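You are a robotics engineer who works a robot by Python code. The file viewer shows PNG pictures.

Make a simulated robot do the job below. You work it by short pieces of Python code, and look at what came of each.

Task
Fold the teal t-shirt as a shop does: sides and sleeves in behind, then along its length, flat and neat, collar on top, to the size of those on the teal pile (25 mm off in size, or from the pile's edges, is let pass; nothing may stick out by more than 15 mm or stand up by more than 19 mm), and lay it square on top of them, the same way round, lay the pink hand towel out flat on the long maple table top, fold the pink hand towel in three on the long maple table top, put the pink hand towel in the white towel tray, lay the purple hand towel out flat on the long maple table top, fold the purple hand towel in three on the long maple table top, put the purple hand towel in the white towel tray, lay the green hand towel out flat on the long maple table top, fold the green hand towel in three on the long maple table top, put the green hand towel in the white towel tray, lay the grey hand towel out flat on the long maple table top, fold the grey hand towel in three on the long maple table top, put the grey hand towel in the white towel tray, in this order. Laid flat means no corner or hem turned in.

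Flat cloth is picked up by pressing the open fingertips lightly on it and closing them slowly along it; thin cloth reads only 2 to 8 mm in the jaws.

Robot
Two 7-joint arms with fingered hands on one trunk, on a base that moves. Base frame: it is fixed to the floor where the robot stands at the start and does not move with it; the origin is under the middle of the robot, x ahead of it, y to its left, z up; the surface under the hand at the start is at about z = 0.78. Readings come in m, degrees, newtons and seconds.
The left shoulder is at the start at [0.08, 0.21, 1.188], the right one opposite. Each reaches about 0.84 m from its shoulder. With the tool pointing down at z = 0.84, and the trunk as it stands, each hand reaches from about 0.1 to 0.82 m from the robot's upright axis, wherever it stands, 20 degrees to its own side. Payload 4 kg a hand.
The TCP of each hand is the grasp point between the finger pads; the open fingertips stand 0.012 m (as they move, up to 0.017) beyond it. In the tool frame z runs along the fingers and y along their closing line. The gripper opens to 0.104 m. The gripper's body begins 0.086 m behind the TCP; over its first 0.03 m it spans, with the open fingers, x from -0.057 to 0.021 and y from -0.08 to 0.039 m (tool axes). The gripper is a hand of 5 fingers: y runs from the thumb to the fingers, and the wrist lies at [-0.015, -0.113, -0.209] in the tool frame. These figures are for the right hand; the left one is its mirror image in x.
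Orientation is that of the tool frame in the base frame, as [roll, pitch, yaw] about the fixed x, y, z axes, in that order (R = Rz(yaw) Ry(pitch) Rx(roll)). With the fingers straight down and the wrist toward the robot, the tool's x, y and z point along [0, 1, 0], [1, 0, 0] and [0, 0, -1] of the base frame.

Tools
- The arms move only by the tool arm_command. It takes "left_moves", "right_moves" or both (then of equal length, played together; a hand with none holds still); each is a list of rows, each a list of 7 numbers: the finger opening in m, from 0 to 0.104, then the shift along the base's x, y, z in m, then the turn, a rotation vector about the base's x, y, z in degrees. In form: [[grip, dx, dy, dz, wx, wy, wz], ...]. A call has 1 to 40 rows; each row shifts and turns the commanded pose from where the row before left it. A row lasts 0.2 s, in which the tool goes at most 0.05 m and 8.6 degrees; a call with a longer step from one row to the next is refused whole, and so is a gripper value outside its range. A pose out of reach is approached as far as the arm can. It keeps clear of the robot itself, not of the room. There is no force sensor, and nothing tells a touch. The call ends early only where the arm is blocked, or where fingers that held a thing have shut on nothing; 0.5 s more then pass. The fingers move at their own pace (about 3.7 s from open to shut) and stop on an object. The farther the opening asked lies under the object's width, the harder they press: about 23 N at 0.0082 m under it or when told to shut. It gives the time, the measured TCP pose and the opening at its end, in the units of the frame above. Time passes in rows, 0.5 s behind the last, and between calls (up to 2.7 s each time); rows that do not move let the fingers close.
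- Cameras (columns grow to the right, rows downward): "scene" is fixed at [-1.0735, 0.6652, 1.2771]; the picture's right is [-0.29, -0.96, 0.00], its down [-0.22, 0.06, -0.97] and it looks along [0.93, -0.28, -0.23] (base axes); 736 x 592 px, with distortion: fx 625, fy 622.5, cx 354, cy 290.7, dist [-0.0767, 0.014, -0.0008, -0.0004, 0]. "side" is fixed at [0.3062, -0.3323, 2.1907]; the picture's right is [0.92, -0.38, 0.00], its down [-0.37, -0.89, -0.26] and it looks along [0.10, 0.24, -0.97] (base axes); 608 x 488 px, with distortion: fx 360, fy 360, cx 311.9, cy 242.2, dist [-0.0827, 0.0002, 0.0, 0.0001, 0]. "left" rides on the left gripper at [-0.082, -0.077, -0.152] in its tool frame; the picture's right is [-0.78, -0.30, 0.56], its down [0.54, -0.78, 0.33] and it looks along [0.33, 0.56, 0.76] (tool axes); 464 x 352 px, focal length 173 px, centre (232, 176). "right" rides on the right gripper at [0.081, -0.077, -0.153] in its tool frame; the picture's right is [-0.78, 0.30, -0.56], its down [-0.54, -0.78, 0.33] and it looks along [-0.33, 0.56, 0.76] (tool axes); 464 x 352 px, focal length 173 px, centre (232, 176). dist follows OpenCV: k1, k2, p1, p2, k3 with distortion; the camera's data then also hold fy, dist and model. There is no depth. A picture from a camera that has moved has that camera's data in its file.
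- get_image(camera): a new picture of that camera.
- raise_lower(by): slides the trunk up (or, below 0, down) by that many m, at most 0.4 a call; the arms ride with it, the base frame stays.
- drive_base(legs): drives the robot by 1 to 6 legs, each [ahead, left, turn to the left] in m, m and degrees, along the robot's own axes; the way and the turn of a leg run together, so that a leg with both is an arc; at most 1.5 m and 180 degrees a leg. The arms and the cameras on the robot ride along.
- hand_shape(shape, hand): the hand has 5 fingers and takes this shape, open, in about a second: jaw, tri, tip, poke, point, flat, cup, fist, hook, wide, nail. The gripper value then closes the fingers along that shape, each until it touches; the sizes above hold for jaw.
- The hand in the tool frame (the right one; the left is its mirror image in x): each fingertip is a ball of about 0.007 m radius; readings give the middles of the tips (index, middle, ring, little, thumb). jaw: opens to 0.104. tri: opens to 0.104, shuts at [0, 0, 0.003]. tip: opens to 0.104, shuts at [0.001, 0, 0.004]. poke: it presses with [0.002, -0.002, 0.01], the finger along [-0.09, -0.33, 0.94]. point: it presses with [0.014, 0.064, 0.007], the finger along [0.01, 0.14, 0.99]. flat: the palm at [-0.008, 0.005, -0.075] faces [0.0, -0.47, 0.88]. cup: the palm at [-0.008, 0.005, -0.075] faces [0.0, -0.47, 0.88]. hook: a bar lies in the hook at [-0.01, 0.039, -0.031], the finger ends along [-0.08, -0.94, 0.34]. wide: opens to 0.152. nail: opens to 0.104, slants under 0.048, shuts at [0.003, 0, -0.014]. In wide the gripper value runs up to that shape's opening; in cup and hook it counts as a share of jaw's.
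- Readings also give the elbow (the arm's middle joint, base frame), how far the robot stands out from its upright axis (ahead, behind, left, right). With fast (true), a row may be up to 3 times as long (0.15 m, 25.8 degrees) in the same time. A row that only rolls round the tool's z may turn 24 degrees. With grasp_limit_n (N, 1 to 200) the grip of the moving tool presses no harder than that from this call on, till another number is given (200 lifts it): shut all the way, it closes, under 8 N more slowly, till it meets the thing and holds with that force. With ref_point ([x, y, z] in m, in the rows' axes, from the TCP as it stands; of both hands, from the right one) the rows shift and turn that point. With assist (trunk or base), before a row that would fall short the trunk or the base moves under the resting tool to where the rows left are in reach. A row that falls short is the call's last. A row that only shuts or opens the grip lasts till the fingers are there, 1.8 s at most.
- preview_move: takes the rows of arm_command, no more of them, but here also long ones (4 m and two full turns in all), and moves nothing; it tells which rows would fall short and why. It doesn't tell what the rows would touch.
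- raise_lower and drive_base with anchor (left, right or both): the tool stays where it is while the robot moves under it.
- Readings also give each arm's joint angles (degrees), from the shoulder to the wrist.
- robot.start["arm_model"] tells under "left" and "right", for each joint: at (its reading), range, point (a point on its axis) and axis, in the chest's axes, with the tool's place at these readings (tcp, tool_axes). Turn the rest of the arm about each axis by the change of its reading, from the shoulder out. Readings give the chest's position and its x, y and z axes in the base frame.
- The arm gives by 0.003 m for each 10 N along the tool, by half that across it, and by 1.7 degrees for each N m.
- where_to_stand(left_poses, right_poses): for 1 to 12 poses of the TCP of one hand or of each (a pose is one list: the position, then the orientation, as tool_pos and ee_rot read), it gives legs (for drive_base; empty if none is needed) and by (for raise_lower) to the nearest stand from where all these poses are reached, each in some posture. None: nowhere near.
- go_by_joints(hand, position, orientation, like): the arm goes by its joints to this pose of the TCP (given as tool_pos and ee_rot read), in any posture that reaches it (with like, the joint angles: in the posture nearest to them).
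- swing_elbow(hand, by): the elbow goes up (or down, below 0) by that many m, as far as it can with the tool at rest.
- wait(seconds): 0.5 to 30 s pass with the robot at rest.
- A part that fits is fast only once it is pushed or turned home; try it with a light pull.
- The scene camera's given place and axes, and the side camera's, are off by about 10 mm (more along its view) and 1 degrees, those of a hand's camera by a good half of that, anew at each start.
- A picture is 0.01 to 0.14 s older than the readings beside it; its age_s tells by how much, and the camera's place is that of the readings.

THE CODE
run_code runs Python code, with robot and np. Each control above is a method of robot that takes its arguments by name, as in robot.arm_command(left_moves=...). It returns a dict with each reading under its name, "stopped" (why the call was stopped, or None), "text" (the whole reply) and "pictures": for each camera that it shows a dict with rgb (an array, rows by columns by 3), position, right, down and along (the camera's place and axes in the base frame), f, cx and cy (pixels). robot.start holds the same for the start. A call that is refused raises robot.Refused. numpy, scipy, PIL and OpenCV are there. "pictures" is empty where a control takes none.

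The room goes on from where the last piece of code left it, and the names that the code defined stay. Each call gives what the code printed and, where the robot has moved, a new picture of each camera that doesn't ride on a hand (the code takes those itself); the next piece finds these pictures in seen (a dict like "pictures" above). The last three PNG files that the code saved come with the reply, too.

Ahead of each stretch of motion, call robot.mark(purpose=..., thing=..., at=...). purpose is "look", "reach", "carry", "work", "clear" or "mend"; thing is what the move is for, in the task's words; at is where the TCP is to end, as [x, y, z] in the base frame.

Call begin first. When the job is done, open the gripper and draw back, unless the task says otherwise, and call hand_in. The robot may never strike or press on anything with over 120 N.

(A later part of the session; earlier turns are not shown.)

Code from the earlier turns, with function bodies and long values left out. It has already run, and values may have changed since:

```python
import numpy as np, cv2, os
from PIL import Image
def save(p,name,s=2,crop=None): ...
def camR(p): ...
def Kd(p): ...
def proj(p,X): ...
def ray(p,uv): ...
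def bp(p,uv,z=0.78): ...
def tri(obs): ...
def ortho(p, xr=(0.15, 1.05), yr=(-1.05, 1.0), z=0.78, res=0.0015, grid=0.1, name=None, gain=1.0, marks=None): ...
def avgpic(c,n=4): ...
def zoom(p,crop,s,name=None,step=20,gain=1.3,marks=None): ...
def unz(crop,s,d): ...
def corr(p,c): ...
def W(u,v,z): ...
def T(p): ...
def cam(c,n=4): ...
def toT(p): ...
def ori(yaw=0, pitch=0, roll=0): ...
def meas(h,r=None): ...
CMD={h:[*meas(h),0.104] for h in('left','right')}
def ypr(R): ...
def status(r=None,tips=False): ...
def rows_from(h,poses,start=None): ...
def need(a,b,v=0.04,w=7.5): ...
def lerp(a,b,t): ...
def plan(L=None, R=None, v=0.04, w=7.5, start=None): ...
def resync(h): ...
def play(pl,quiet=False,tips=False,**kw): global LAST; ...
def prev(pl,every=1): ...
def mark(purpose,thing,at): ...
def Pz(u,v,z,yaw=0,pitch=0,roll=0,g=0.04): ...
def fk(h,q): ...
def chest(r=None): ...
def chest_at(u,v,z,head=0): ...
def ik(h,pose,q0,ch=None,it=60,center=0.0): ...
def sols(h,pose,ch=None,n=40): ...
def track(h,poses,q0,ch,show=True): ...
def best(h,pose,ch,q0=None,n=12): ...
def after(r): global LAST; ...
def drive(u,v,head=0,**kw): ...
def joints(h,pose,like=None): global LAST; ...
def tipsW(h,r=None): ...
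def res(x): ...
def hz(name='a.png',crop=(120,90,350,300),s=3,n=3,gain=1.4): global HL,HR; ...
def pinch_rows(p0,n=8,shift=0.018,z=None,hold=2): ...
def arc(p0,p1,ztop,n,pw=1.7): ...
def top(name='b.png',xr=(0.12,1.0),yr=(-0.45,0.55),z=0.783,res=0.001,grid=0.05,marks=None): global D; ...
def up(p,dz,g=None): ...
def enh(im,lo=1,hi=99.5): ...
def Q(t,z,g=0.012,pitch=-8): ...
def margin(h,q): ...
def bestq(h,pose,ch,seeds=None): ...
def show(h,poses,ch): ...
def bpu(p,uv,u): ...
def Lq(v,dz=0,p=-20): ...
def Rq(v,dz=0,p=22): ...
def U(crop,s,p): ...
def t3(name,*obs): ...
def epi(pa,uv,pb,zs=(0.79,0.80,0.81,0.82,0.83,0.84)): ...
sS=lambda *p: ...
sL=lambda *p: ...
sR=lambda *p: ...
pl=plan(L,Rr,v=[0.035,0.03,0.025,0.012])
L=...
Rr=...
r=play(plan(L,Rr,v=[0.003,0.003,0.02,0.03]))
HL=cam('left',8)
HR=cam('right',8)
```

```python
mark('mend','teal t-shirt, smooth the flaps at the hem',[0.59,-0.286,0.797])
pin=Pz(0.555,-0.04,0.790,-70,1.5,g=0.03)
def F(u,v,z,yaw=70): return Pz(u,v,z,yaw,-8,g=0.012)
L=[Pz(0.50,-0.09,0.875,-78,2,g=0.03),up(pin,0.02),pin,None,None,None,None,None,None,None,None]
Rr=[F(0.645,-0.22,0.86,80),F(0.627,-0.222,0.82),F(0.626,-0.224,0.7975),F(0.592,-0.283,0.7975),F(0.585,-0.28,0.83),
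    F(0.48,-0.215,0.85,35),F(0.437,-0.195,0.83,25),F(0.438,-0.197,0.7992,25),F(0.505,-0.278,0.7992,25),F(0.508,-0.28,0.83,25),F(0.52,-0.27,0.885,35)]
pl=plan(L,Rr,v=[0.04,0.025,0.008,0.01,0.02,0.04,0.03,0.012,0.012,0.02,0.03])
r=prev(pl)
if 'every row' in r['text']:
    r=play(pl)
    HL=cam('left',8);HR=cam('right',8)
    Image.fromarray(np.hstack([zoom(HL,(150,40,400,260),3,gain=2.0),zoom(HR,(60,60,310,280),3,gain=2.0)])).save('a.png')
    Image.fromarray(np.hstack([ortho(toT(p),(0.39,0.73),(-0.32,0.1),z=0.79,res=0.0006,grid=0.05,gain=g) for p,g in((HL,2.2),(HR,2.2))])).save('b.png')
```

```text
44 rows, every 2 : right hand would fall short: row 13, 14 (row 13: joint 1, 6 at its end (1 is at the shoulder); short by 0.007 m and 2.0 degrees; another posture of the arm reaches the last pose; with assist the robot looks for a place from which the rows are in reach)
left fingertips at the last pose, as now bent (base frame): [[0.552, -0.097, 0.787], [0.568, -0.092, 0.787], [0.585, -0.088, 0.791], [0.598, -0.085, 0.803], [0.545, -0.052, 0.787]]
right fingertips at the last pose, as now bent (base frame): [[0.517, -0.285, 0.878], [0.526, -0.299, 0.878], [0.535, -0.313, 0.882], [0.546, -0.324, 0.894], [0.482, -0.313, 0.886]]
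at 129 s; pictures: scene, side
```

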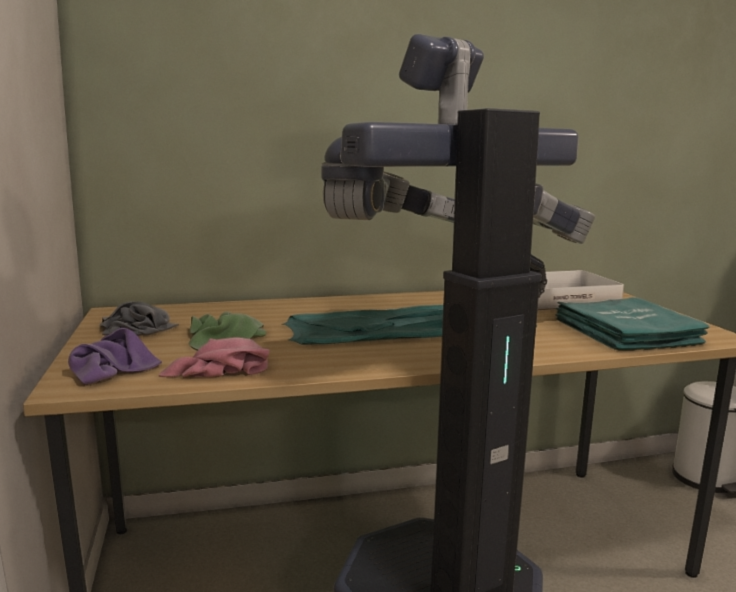

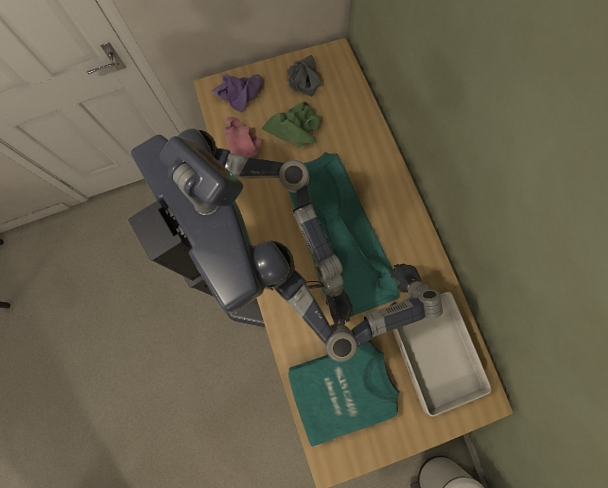

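```python
def G(u,v,z): return Pz(u,v,z,-60,3,g=0.012)
L=[Pz(0.50,-0.09,0.875,-78,2,g=0.03),up(pin,0.02),pin,None,None,Pz(0.54,-0.055,0.84,-66,2,g=0.02),G(0.45,-0.17,0.85),G(0.438,-0.183,0.82),G(0.44,-0.186,0.797),G(0.502,-0.268,0.797),G(0.502,-0.268,0.83),Pz(0.43,-0.245,0.885,-88,3,g=0.03)]
Rr=[F(0.645,-0.22,0.86,80),F(0.627,-0.222,0.82),F(0.626,-0.224,0.7975),F(0.592,-0.283,0.7975),F(0.594,-0.28,0.83),Pz(0.64,-0.25,0.87,82,-3,g=0.02),Pz(0.685,-0.215,0.89,90,0,g=0.03),None,None,None,None,None]
pl=plan(L,Rr,v=[0.04,0.025,0.008,0.01,0.02,0.03,0.04,0.02,0.01,0.012,0.02,0.03])
r=prev(pl)
mark('mend','teal t-shirt, smooth the flaps at the hem',[0.59,-0.286,0.797])
if 'every row' in r['text']:
    r=play(pl)
    HL=cam('left',8);HR=cam('right',8)
    Image.fromarray(np.hstack([zoom(HL,(160,150,330,352),4,gain=2.0),zoom(HR,(0,50,252,252),4,gain=2.0)])).save('a.png')
    Image.fromarray(np.hstack([ortho(toT(p),(0.39,0.73),(-0.32,0.1),z=0.79,res=0.0006,grid=0.05,gain=g) for p,g in((HL,2.2),(HR,2.2))])).save('b.png')
```

```text
48 rows, every 2 : every row is in reach
left fingertips at the last pose, as now bent (base frame): [[0.407, -0.293, 0.883], [0.424, -0.293, 0.883], [0.441, -0.295, 0.887], [0.455, -0.295, 0.899], [0.415, -0.248, 0.881]]
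right fingertips at the last pose, as now bent (base frame): [[0.666, -0.234, 0.886], [0.683, -0.235, 0.886], [0.699, -0.236, 0.89], [0.715, -0.235, 0.902], [0.669, -0.28, 0.887]]
left pos [ 0.43   -0.2437  0.886 ] err mm [0.  1.3 1. ] ypr [-88.3   3.1   0.3] w 0.0304 q [-47, 84, -101, 52, 97, -37, -8] elb [0.42 0.18 1.16]
right pos [ 0.6846 -0.2133  0.8906] err mm [-0.4  1.7  0.6] ypr [89.8 -0.1 -0.1] w 0.0301 q [75, 72, -80, 62, 107, -90, -89] elb [ 0.4  -0.35  1.09]
t 139.4 base [0.143, 0.082, 11.7] chest z 1.1869 stopped None
at 139 s; pictures: scene, side, a.png, b.png
```

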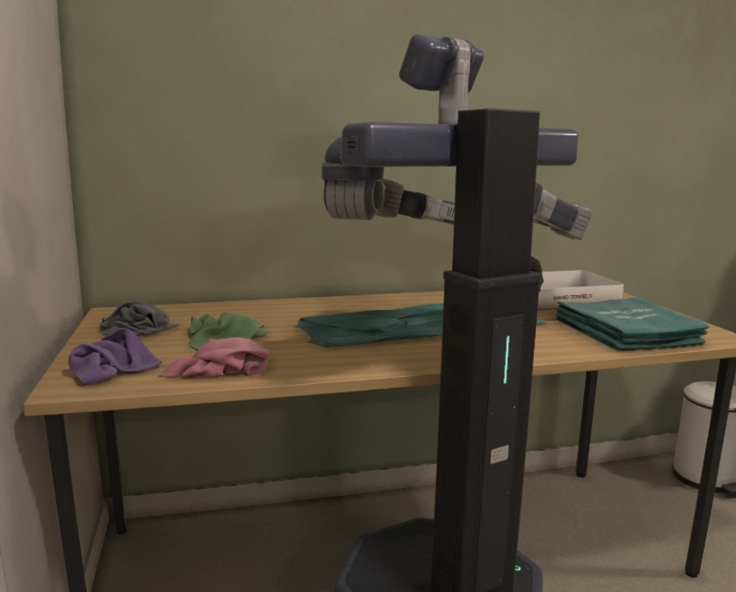

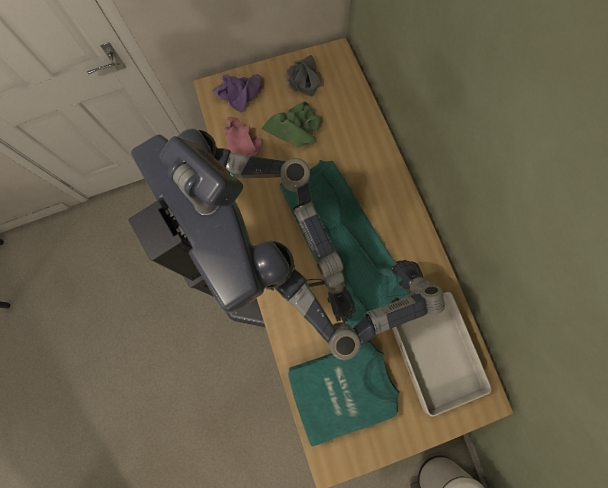

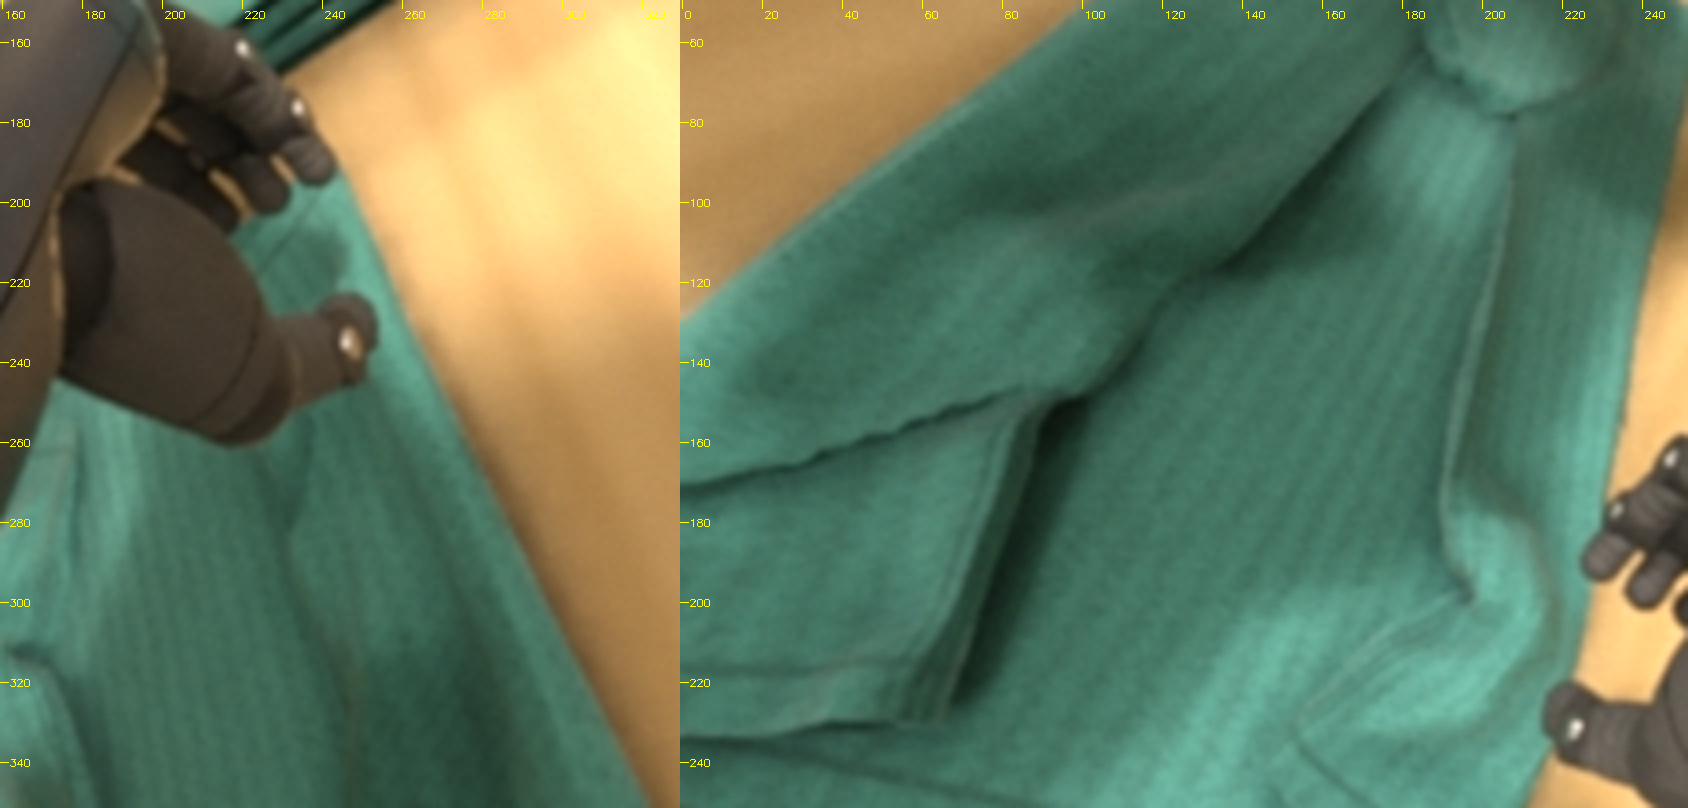

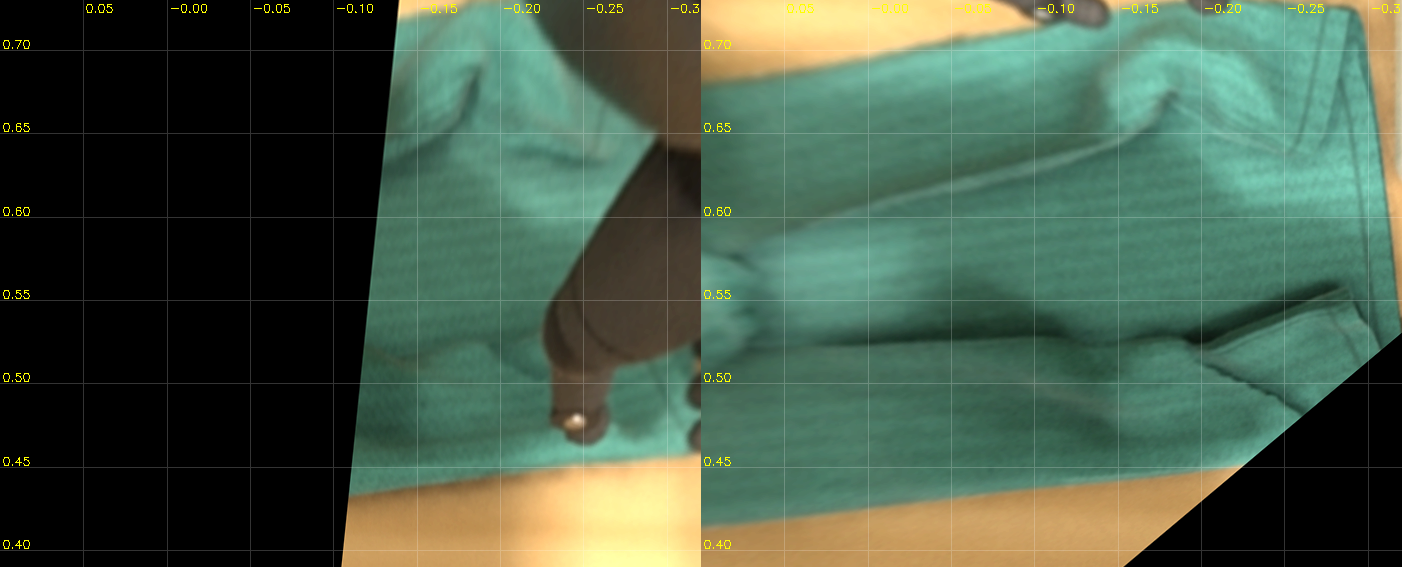

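```python
top('a.png',xr=(0.3,0.8),yr=(-0.4,0.5),z=0.787,res=0.0007)
def rigid(c0,f0,c1,f1,n,pts):
    # pts: list of (s along axis from centre, t to the left, z, yaw0, yaw1, pitch, g)
    out=[[] for p in pts]
    for i in range(n+1):
        t=i/n; c=np.array(c0)*(1-t)+np.array(c1)*t; f=np.radians(f0*(1-t)+f1*t)
        e=np.array([np.cos(f),np.sin(f)]); l=np.array([-e[1],e[0]])
        for o,(s_,t_,z,y0,y1,pt,g) in zip(out,pts):
            q=c+s_*e+t_*l; o.append(Pz(q[0],q[1],z,y0*(1-t)+y1*t,pt,g=g))
    return out
for base in((0.11,0.03,0),(0.08,0.05,0),(0.08,0.0,-10)):
  ch=chest_at(base[0],base[1],1.187,base[2])
  for yl in(30,50):
    A,=rigid((0.545,0.03),97,(0.53,0.04),0,4,[(0.21,0,0.795,yl,yl-97,1.5,0.04)])
    w,qs=track('left',A,bestq('left',A[0],ch)[1],ch,False); print(base,'left',yl,round(w),[round(margin('left',q)) for q in qs])
  for yr in(80,100,120):
    B,=rigid((0.545,0.03),97,(0.53,0.04),0,4,[(-0.13,0,0.79,yr,yr-97,1.5,0.04)])
    w,qs=track('right',B,bestq('right',B[0],ch)[1],ch,False); print(base,'right',yr,round(w),[round(margin('right',q)) for q in qs],np.round(qs[-1]))
```

```text
(0.11, 0.03, 0) left 30 27 [27, 41, 47, 53, 34]
(0.11, 0.03, 0) left 50 11 [11, 36, 50, 54, 48]
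(0.11, 0.03, 0) right 80 14 [50, 29, 18, 15, 14] [  34.    0. -103.  107.  -39. -101.   76.]
(0.11, 0.03, 0) right 100 13 [41, 38, 25, 13, 20] [  43.   19. -121.  114.  -21.  -95.   74.]
(0.11, 0.03, 0) right 120 16 [33, 46, 31, 16, 20] [  50.   29. -127.  118.  -10.  -80.   62.]
(0.08, 0.05, 0) left 30 13 [26, 47, 52, 48, 13]
(0.08, 0.05, 0) left 50 12 [12, 37, 53, 56, 34]
(0.08, 0.05, 0) right 80 16 [49, 34, 25, 18, 16] [  43.    4. -107.  108.  -34.  -99.   73.]
(0.08, 0.05, 0) right 100 17 [39, 42, 26, 17, 25] [  51.   21. -121.  115.  -18.  -90.   69.]
(0.08, 0.05, 0) right 120 21 [30, 44, 34, 23, 21] [  59.   30. -126.  118.   -6.  -75.   53.]
(0.08, 0.0, -10) left 30 25 [25, 31, 38, 47, 39]
(0.08, 0.0, -10) left 50 18 [18, 37, 45, 48, 52]
(0.08, 0.0, -10) right 80 34 [52, 53, 38, 36, 34] [  53.  -32. -100.   95.  -62.  -75.   52.]
(0.08, 0.0, -10) right 100 36 [41, 55, 42, 36, 44] [ 47. -22. -97. 102. -43. -71.  33.]
(0.08, 0.0, -10) right 120 30 [30, 47, 49, 38, 41] [ 43. -11. -94. 106. -21. -69.  15.]
at 139 s; pictures: a.png
```

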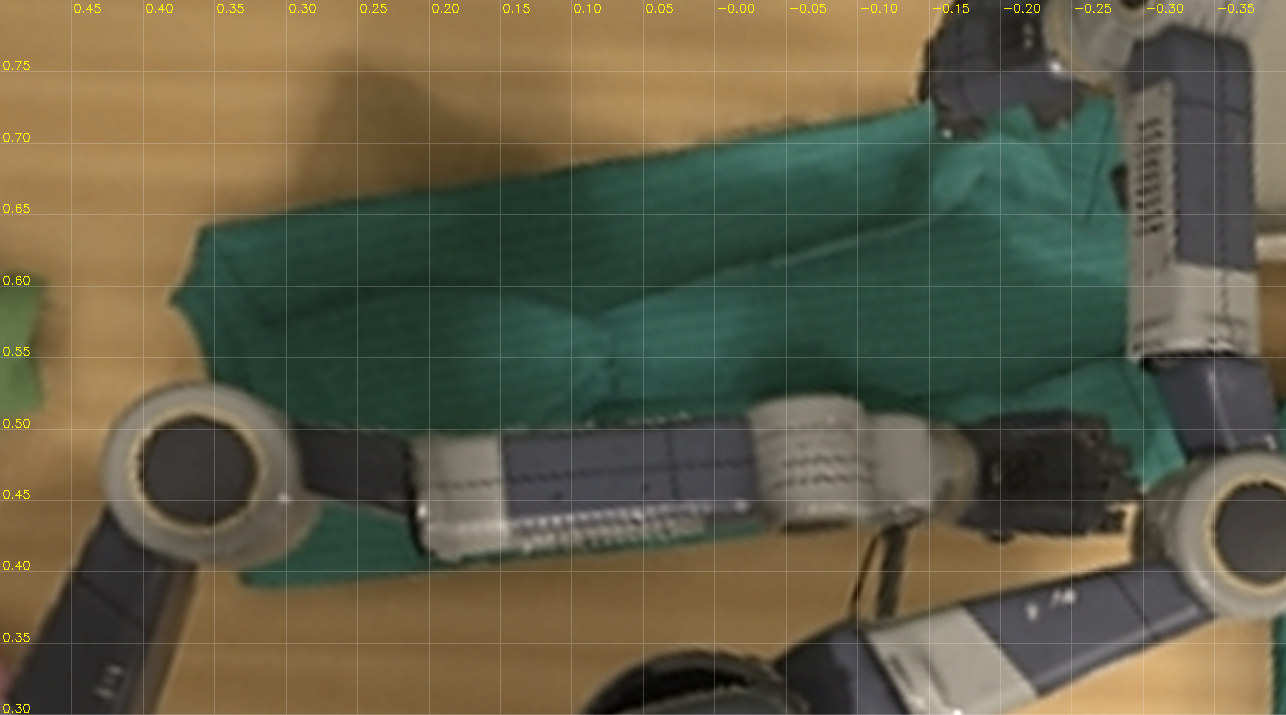

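```python
A,B=rigid((0.5525,0.04),97,(0.52,0.04),0,26,[(0.21,0,0.794,30,30-97,1.5,0.04),(-0.13,0,0.790,110,110-97,1.5,0.04)])
mark('reach','teal t-shirt, press on the strip',B[0][0])
r=play(plan([Pz(0.47,0.0,0.90,-30,2),up(A[0],0.06)],[Pz(0.63,-0.15,0.89,100,1),up(B[0],0.06)],v=0.045),quiet=True)
drive(0.08,0.04,0,anchor='both')
pl=plan([up(A[0],0.012),A[0],A[0]],[up(B[0],0.012),B[0],B[0]],v=[0.02,0.005,0.01])
pl2={'left':pl['left']+A[1:],'right':pl['right']+B[1:]}
r=prev(pl2)
if 'every row' in r['text']:
    r=play(pl)
    mark('work','teal t-shirt, turn the strip',B[-1][0])
    r=play({'left':A[1:],'right':B[1:]})
    top('a.png',xr=(0.1,0.95),yr=(-0.4,0.5),z=0.787,res=0.001)
    hz('b.png',crop=(0,0,464,352),s=1.5,gain=1.8)
```

```text
left pos [0.5276 0.2481 0.8546] err mm [0. 0. 0.] ypr [29.9  1.5  0.1] w 0.0403 q [35, 98, -128, 114, 43, -71, 128] elb [0.39 0.44 1.24]
right pos [ 0.5688 -0.0869  0.8512] err mm [0. 0. 0.] ypr [1.097e+02 1.500e+00 1.000e-01] w 0.0392 q [37, 66, -82, 65, 104, -84, -87] elb [ 0.36 -0.34  1.07]
t 146.8 base [0.0779, 0.0402, -3.4] chest z 1.1879 stopped None
base T [0.075 0.045 0.   ]
33 rows, every 1 : every row is in reach
left fingertips at the last pose, as now bent (base frame): [[0.734, -0.034, 0.791], [0.75, -0.028, 0.791], [0.766, -0.023, 0.795], [0.78, -0.021, 0.807], [0.722, 0.02, 0.791]]
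right fingertips at the last pose, as now bent (base frame): [[0.417, 0.025, 0.786], [0.42, 0.008, 0.786], [0.423, -0.009, 0.79], [0.427, -0.023, 0.803], [0.365, 0.009, 0.786]]
left pos [0.5263 0.2483 0.7968] err mm [-0.6 -0.1  2.8] ypr [29.8  1.4  0.1] w 0.0388 q [36, 86, -130, 107, 32, -72, 127] elb [0.39 0.45 1.18]
right pos [ 0.5682 -0.0888  0.7933] err mm [-0.1  0.2  3.3] ypr [ 1.097e+02  1.300e+00 -1.000e-01] w 0.0399 q [35, 61, -83, 58, 100, -80, -93] elb [ 0.35 -0.33  1.04]
t 148.7 base [0.0779, 0.0402, -3.4] chest z 1.1877 stopped None
left pos [0.73   0.0415 0.7967] err mm [0.  1.5 2.7] ypr [-66.7   1.3   0.1] w 0.0308 q [1, 71, -90, 22, 117, -49, -62] elb [0.44 0.28 1.09]
right pos [0.3892 0.0402 0.7938] err mm [-0.8  0.2  3.8] ypr [13.3  1.5  0.1] w 0.0395 q [77, 17, -138, 118, -19, -80, 51] elb [ 0.16 -0.26  0.9 ]
t 154.4 base [0.078, 0.0402, -3.4] chest z 1.1876 stopped None
at 155 s; pictures: scene, side, a.png, b.png
```

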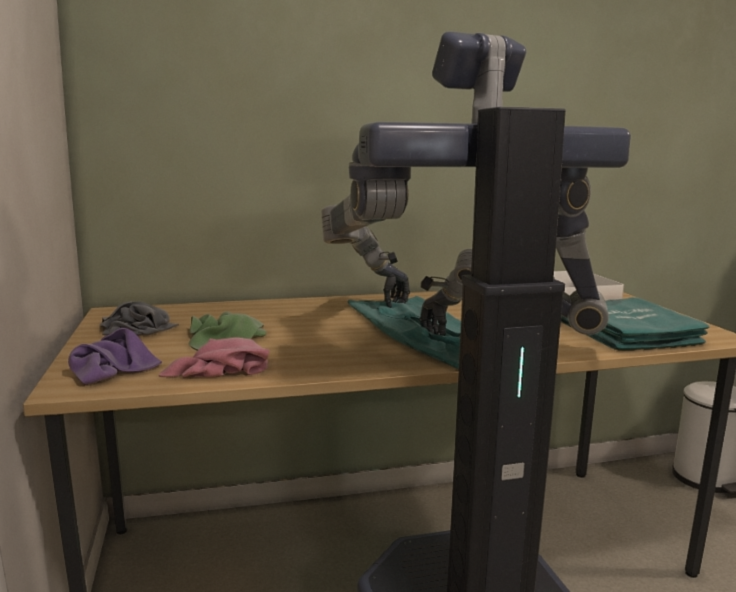

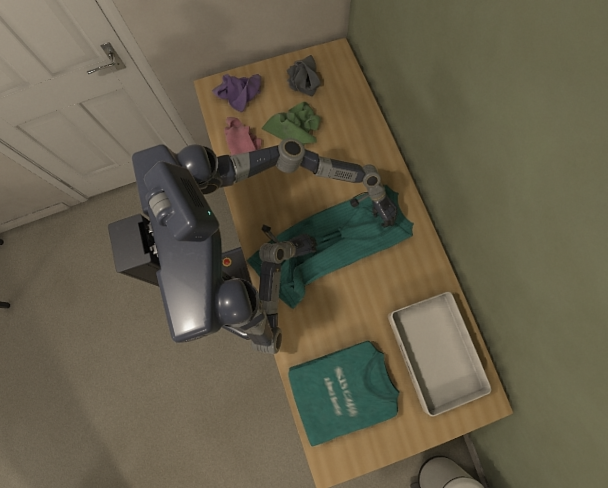

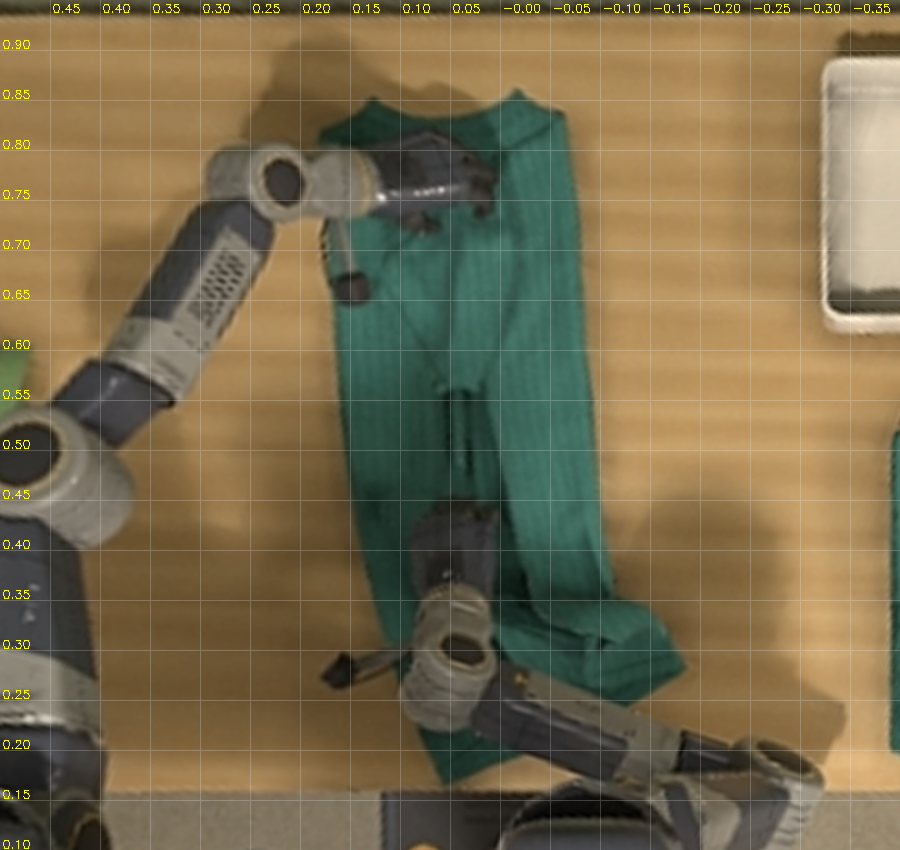

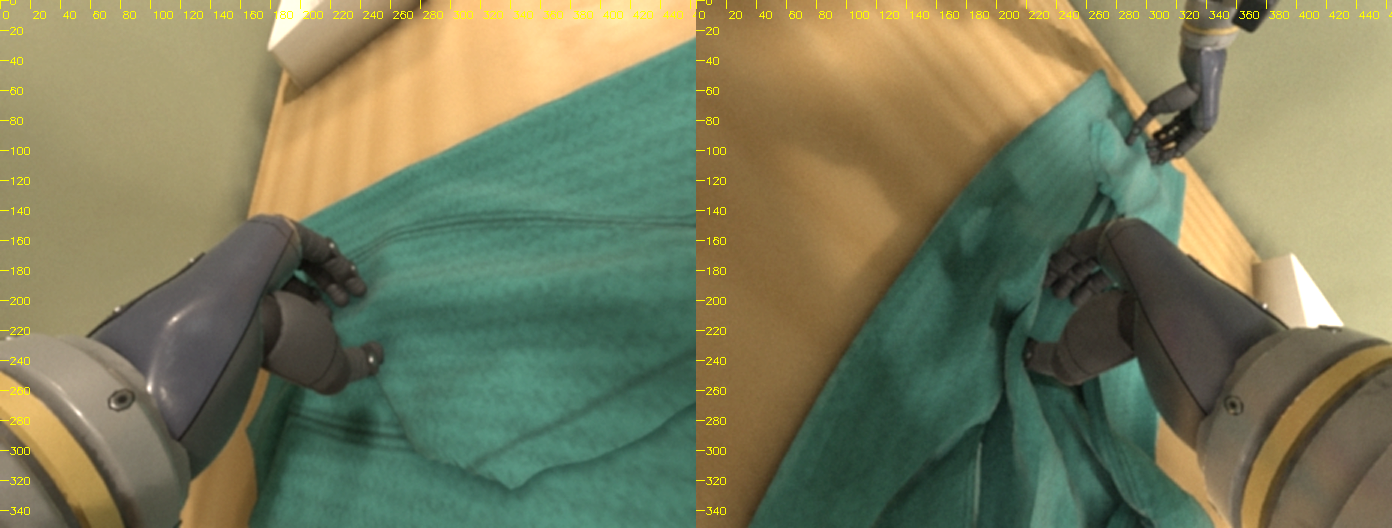

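```python
mark('mend','teal t-shirt, let the hem hang over the edge',[0.195,0.04,0.79])
keep={h:CMD[h][0][2] for h in CMD}
def drive_keep(u,v,head=0):
    # the commanded poses ride along with the base
    old={h:(meas(h),tuple(CMD[h])) for h in CMD}
    r=drive(u,v,head)
    for h in CMD: CMD[h][0][2]=old[h][1][0][2]
    return r
drive_keep(-0.118,0.045,0)
top('a.png',xr=(0.0,0.75),yr=(-0.3,0.4),z=0.787,res=0.001)
hz('b.png',crop=(0,0,464,352),s=1.5,gain=1.8)
S=cam('scene',4);zoom(S,(330,270,560,480),4,'c.png',gain=2.0);
```

```text
left pos [0.5343 0.0402 0.7964] err mm [0. 0. 0.] ypr [-66.7   1.5  -0.1] w 0.0301 q [1, 71, -89, 22, 118, -49, -63] elb [0.24 0.28 1.09]
right pos [0.1936 0.0415 0.793 ] err mm [0. 0. 0.] ypr [13.3  1.3  0.3] w 0.0353 q [77, 17, -138, 118, -18, -80, 52] elb [-0.03 -0.26  0.9 ]
t 156.8 base [-0.1136, 0.057, -3.6] chest z 1.1875 stopped None
base T [-0.117  0.05   0.   ]
at 158 s; pictures: scene, side, a.png, b.png, c.png
```

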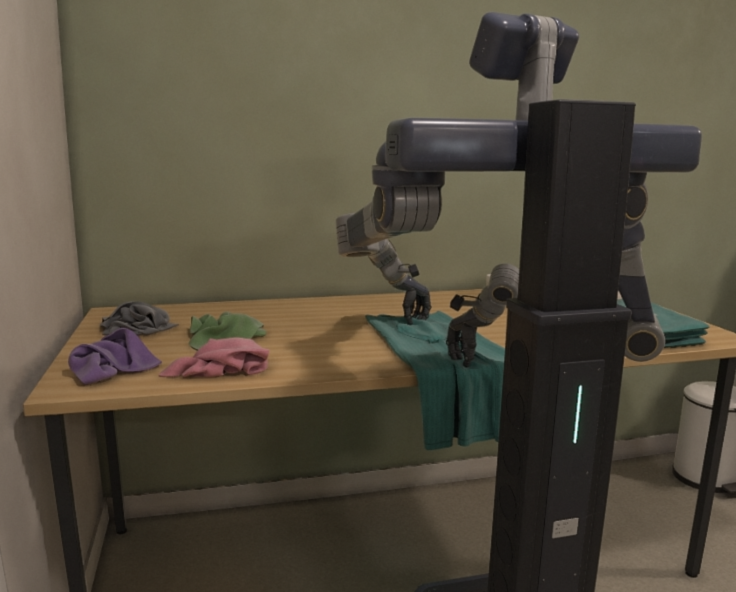

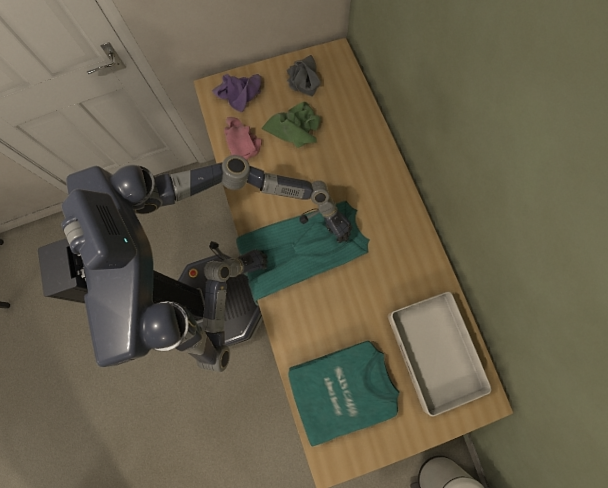

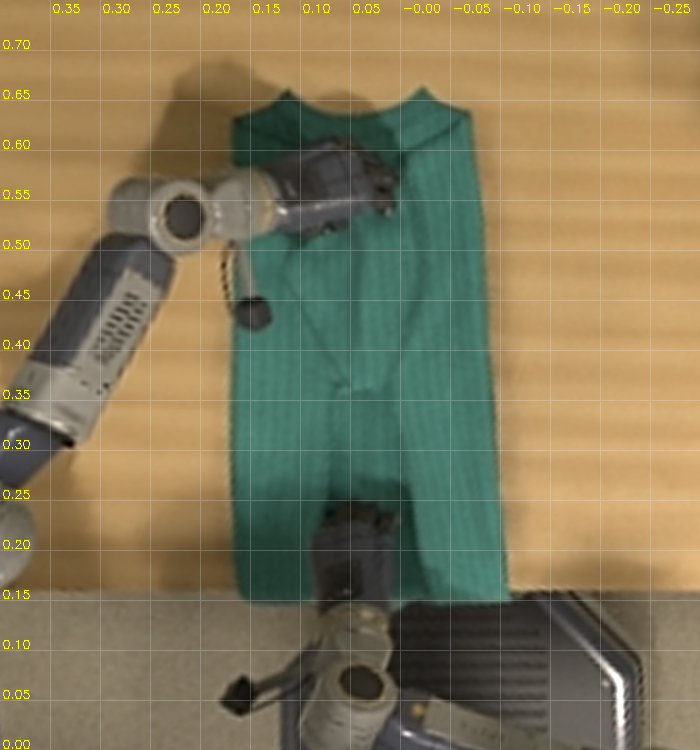

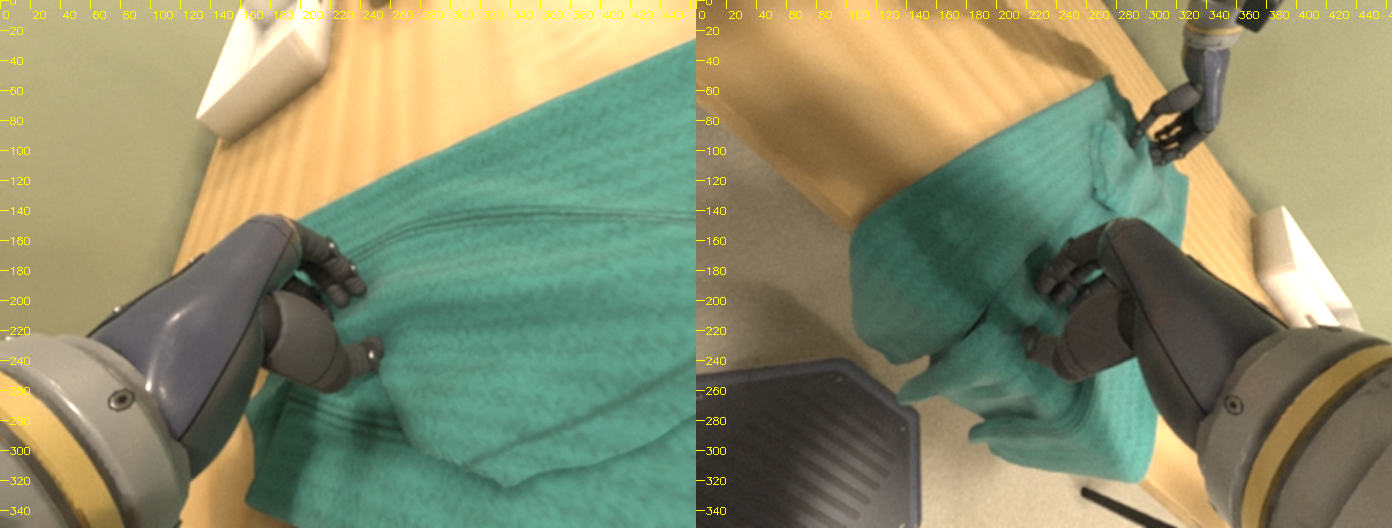

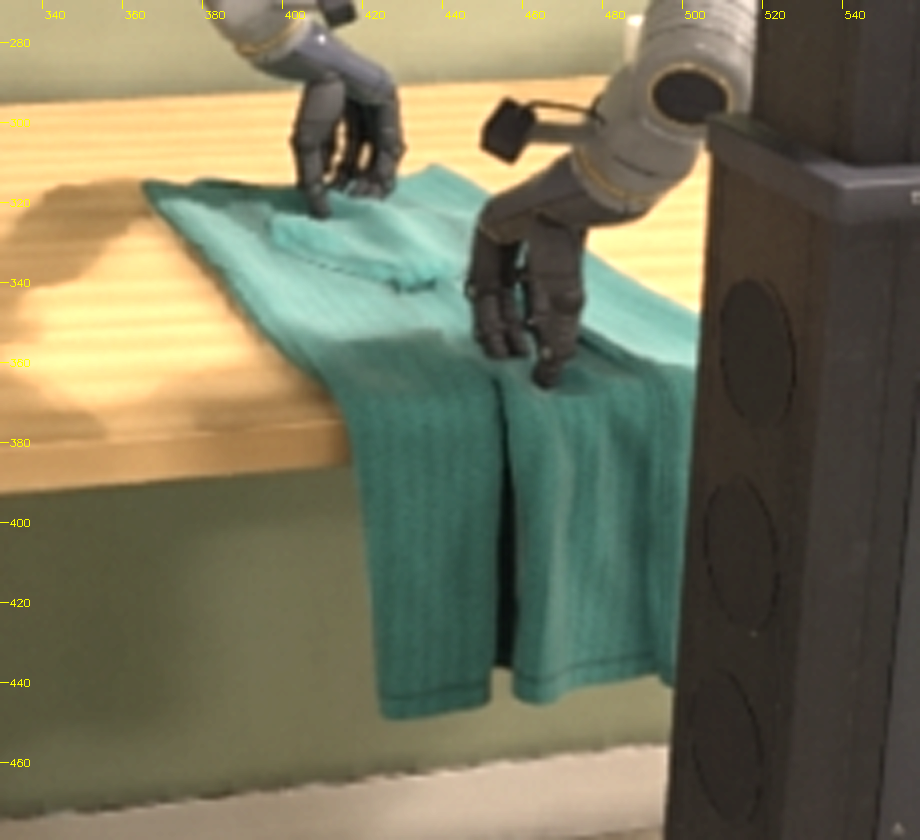

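```python
a=Pz(0.575,0.138,0.7925,-30,1.5,g=0.04);b=Pz(0.577,-0.044,0.7925,30,1.5,g=0.04)
mark('reach','teal t-shirt, shoulders',b[0])
cl=tuple(CMD['left']);cr=tuple(CMD['right'])
L=[None,None,None,None,None,up(cl,0.03),up(a,0.035),up(a,0.01),a,a]
Rr=[up(cr,0.045),Pz(0.40,-0.06,0.87,25,1.5),Pz(0.56,-0.07,0.84,30,1.5),Pz(0.577,-0.062,0.805,30,1.5),Pz(0.577,-0.056,0.7925,30,1.5),None,None,None,None,None]
pl=plan(L,Rr,v=[0.02,0.045,0.04,0.02,0.006,0.02,0.03,0.02,0.006,0.01])
r=prev(pl)
```

```text
31 rows, every 1 : every row is in reach
left fingertips at the last pose, as now bent (base frame): [[0.597, 0.084, 0.791], [0.606, 0.099, 0.791], [0.611, 0.116, 0.795], [0.621, 0.128, 0.807], [0.563, 0.114, 0.791]]
right fingertips at the last pose, as now bent (base frame): [[0.587, -0.079, 0.791], [0.596, -0.094, 0.791], [0.599, -0.112, 0.795], [0.607, -0.124, 0.807], [0.555, -0.101, 0.792]]
at 158 s; pictures: scene, side
```

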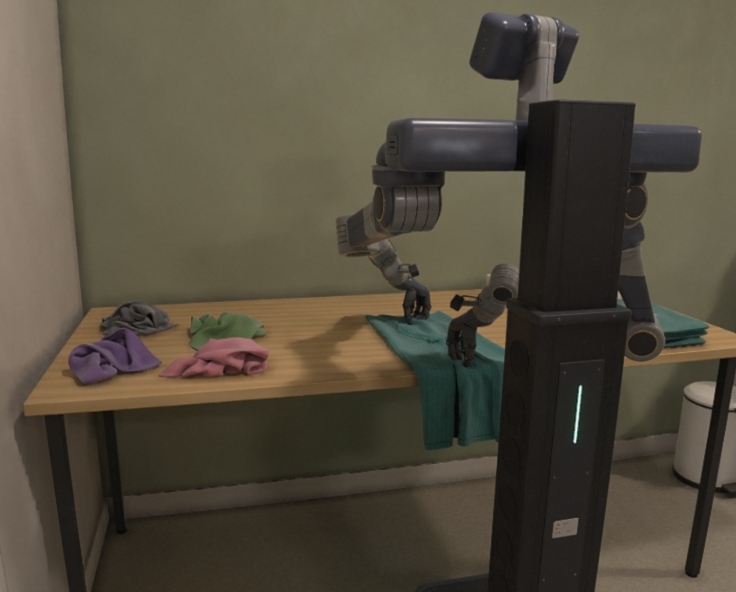

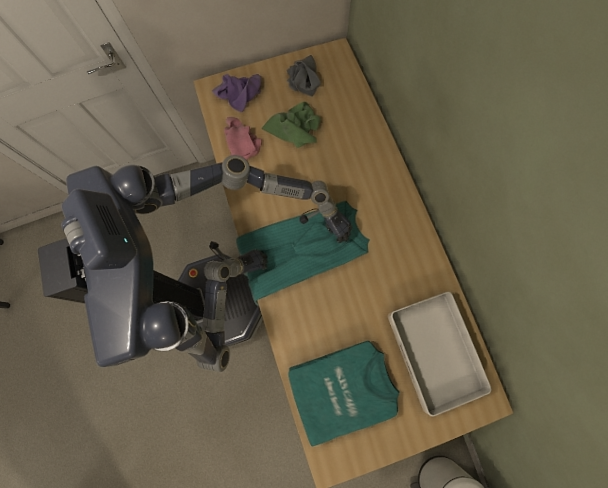

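```python
r=play(pl,quiet=True)
mark('work','teal t-shirt, draw the strip back',[0.73,-0.068,0.7925])
r=play(plan([Pz(0.578,0.150,0.7925,-30,1.5)],[Pz(0.580,-0.068,0.7925,30,1.5)],v=0.005))
top('a.png',xr=(0.0,0.75),yr=(-0.3,0.4),z=0.787,res=0.001)
hz('b.png',crop=(0,0,464,352),s=1.5,gain=1.8)
S=cam('scene',4);zoom(S,(330,270,560,480),4,'c.png',gain=2.0);
```

```text
left pos [0.5786 0.1492 0.796 ] err mm [ 0.6 -0.8  3.5] ypr [-30.    1.5  -0.1] w 0.0381 q [15, 75, -107, 38, 101, -30, -11] elb [0.23 0.35 1.12]
right pos [ 0.5807 -0.0677  0.7952] err mm [0.7 0.3 2.7] ypr [29.8  1.7 -0. ] w 0.0409 q [14, 59, -54, 37, 56, -46, -19] elb [ 0.2  -0.24  1.02]
t 167.0 base [-0.1136, 0.057, -3.6] chest z 1.1879 stopped None
at 167 s; pictures: scene, side, a.png, b.png, c.png
```

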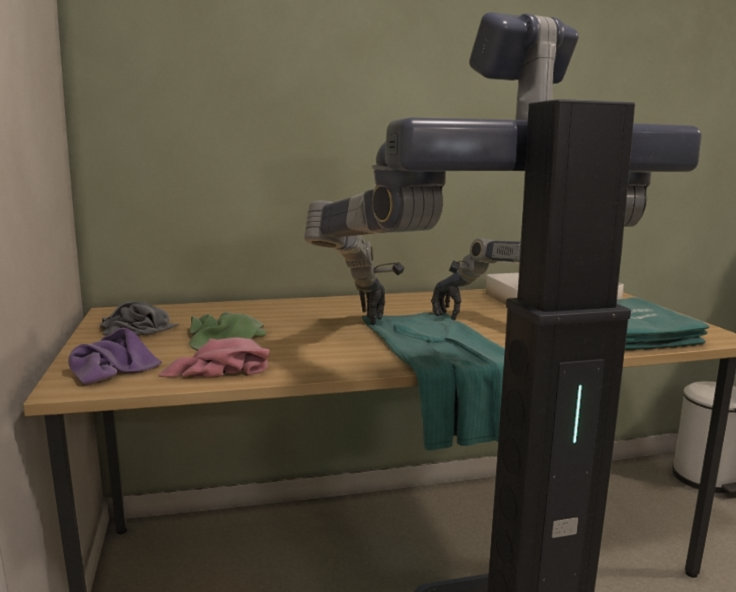

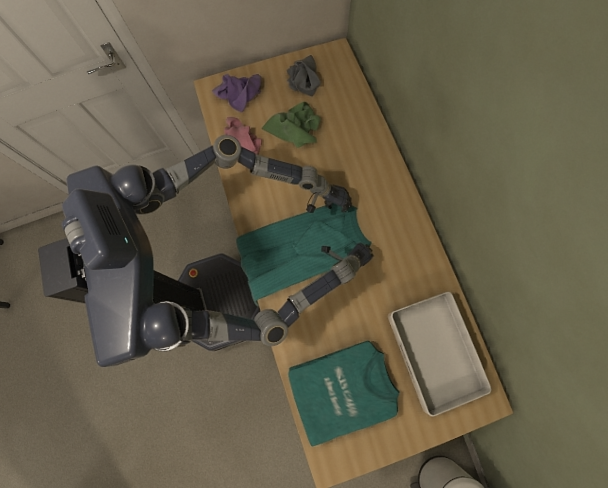

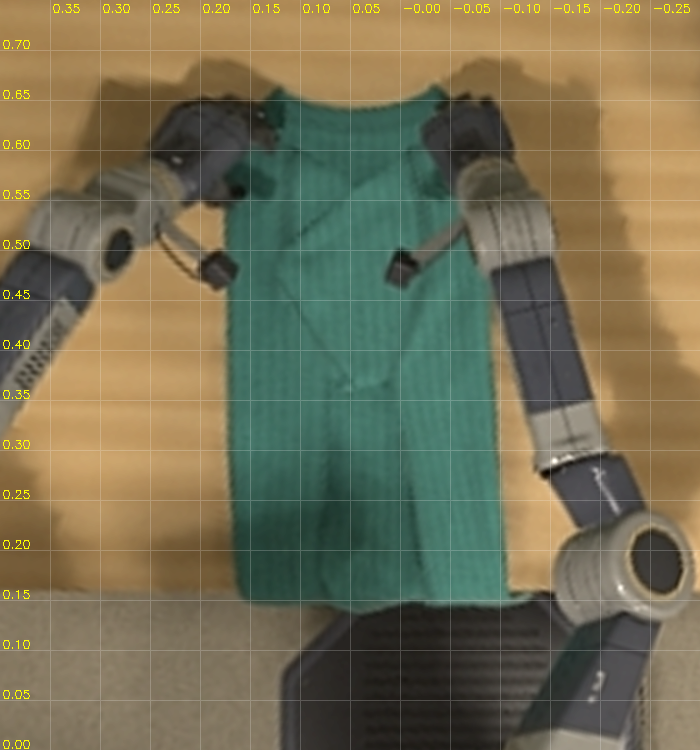

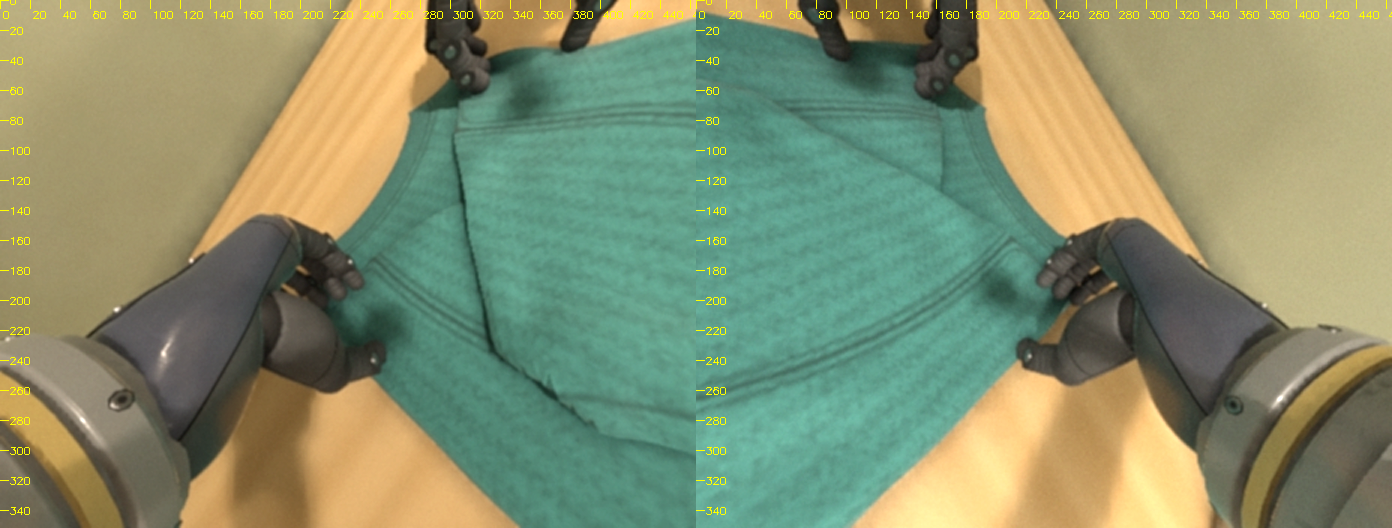

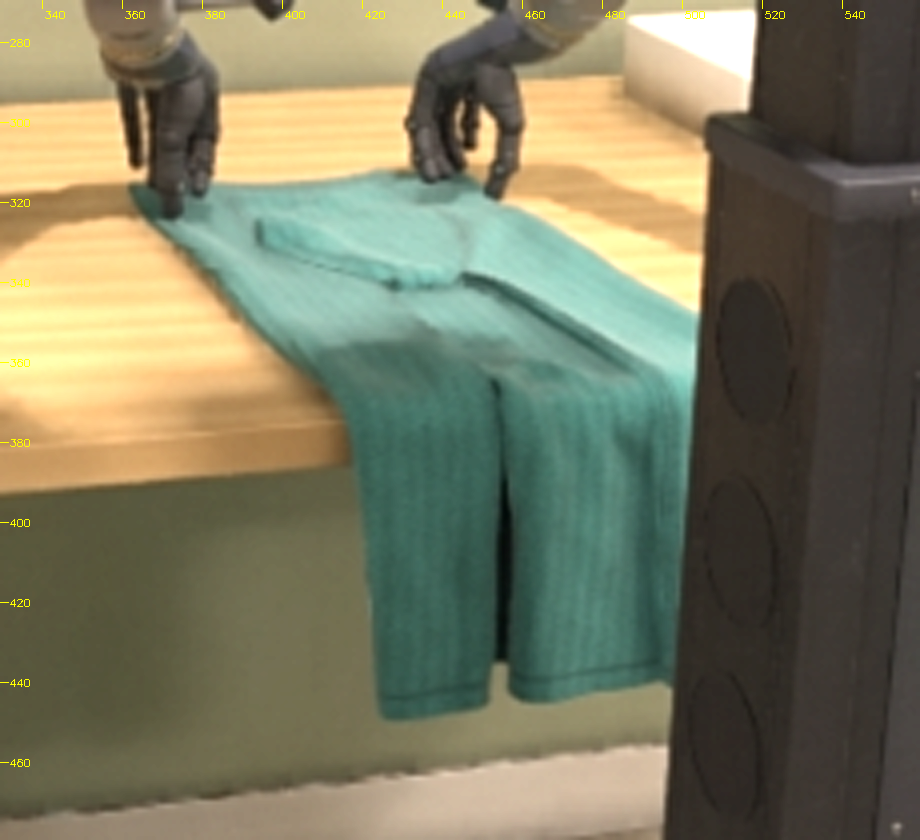

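```python
drive_keep(0.036,0.05,0)
top('a.png',xr=(0.05,0.88),yr=(-0.3,0.4),z=0.787,res=0.001)
hz('b.png',crop=(0,0,464,352),s=1.5,gain=1.8)
S=cam('scene',4);zoom(S,(330,270,520,420),4,'c.png',gain=2.0);
```

```text
left pos [0.7292 0.1506 0.7955] err mm [0. 0. 0.] ypr [-29.9   1.3   0. ] w 0.0385 q [15, 75, -107, 38, 101, -30, -11] elb [0.38 0.35 1.12]
right pos [ 0.7312 -0.0682  0.7946] err mm [0. 0. 0.] ypr [29.8  1.7 -0.1] w 0.0406 q [14, 59, -54, 37, 56, -46, -19] elb [ 0.35 -0.24  1.02]
t 169.4 base [0.0315, 0.0433, -3.5] chest z 1.1879 stopped None
base T [0.029 0.045 0.   ]
at 169 s; pictures: scene, side, a.png, b.png, c.png
```

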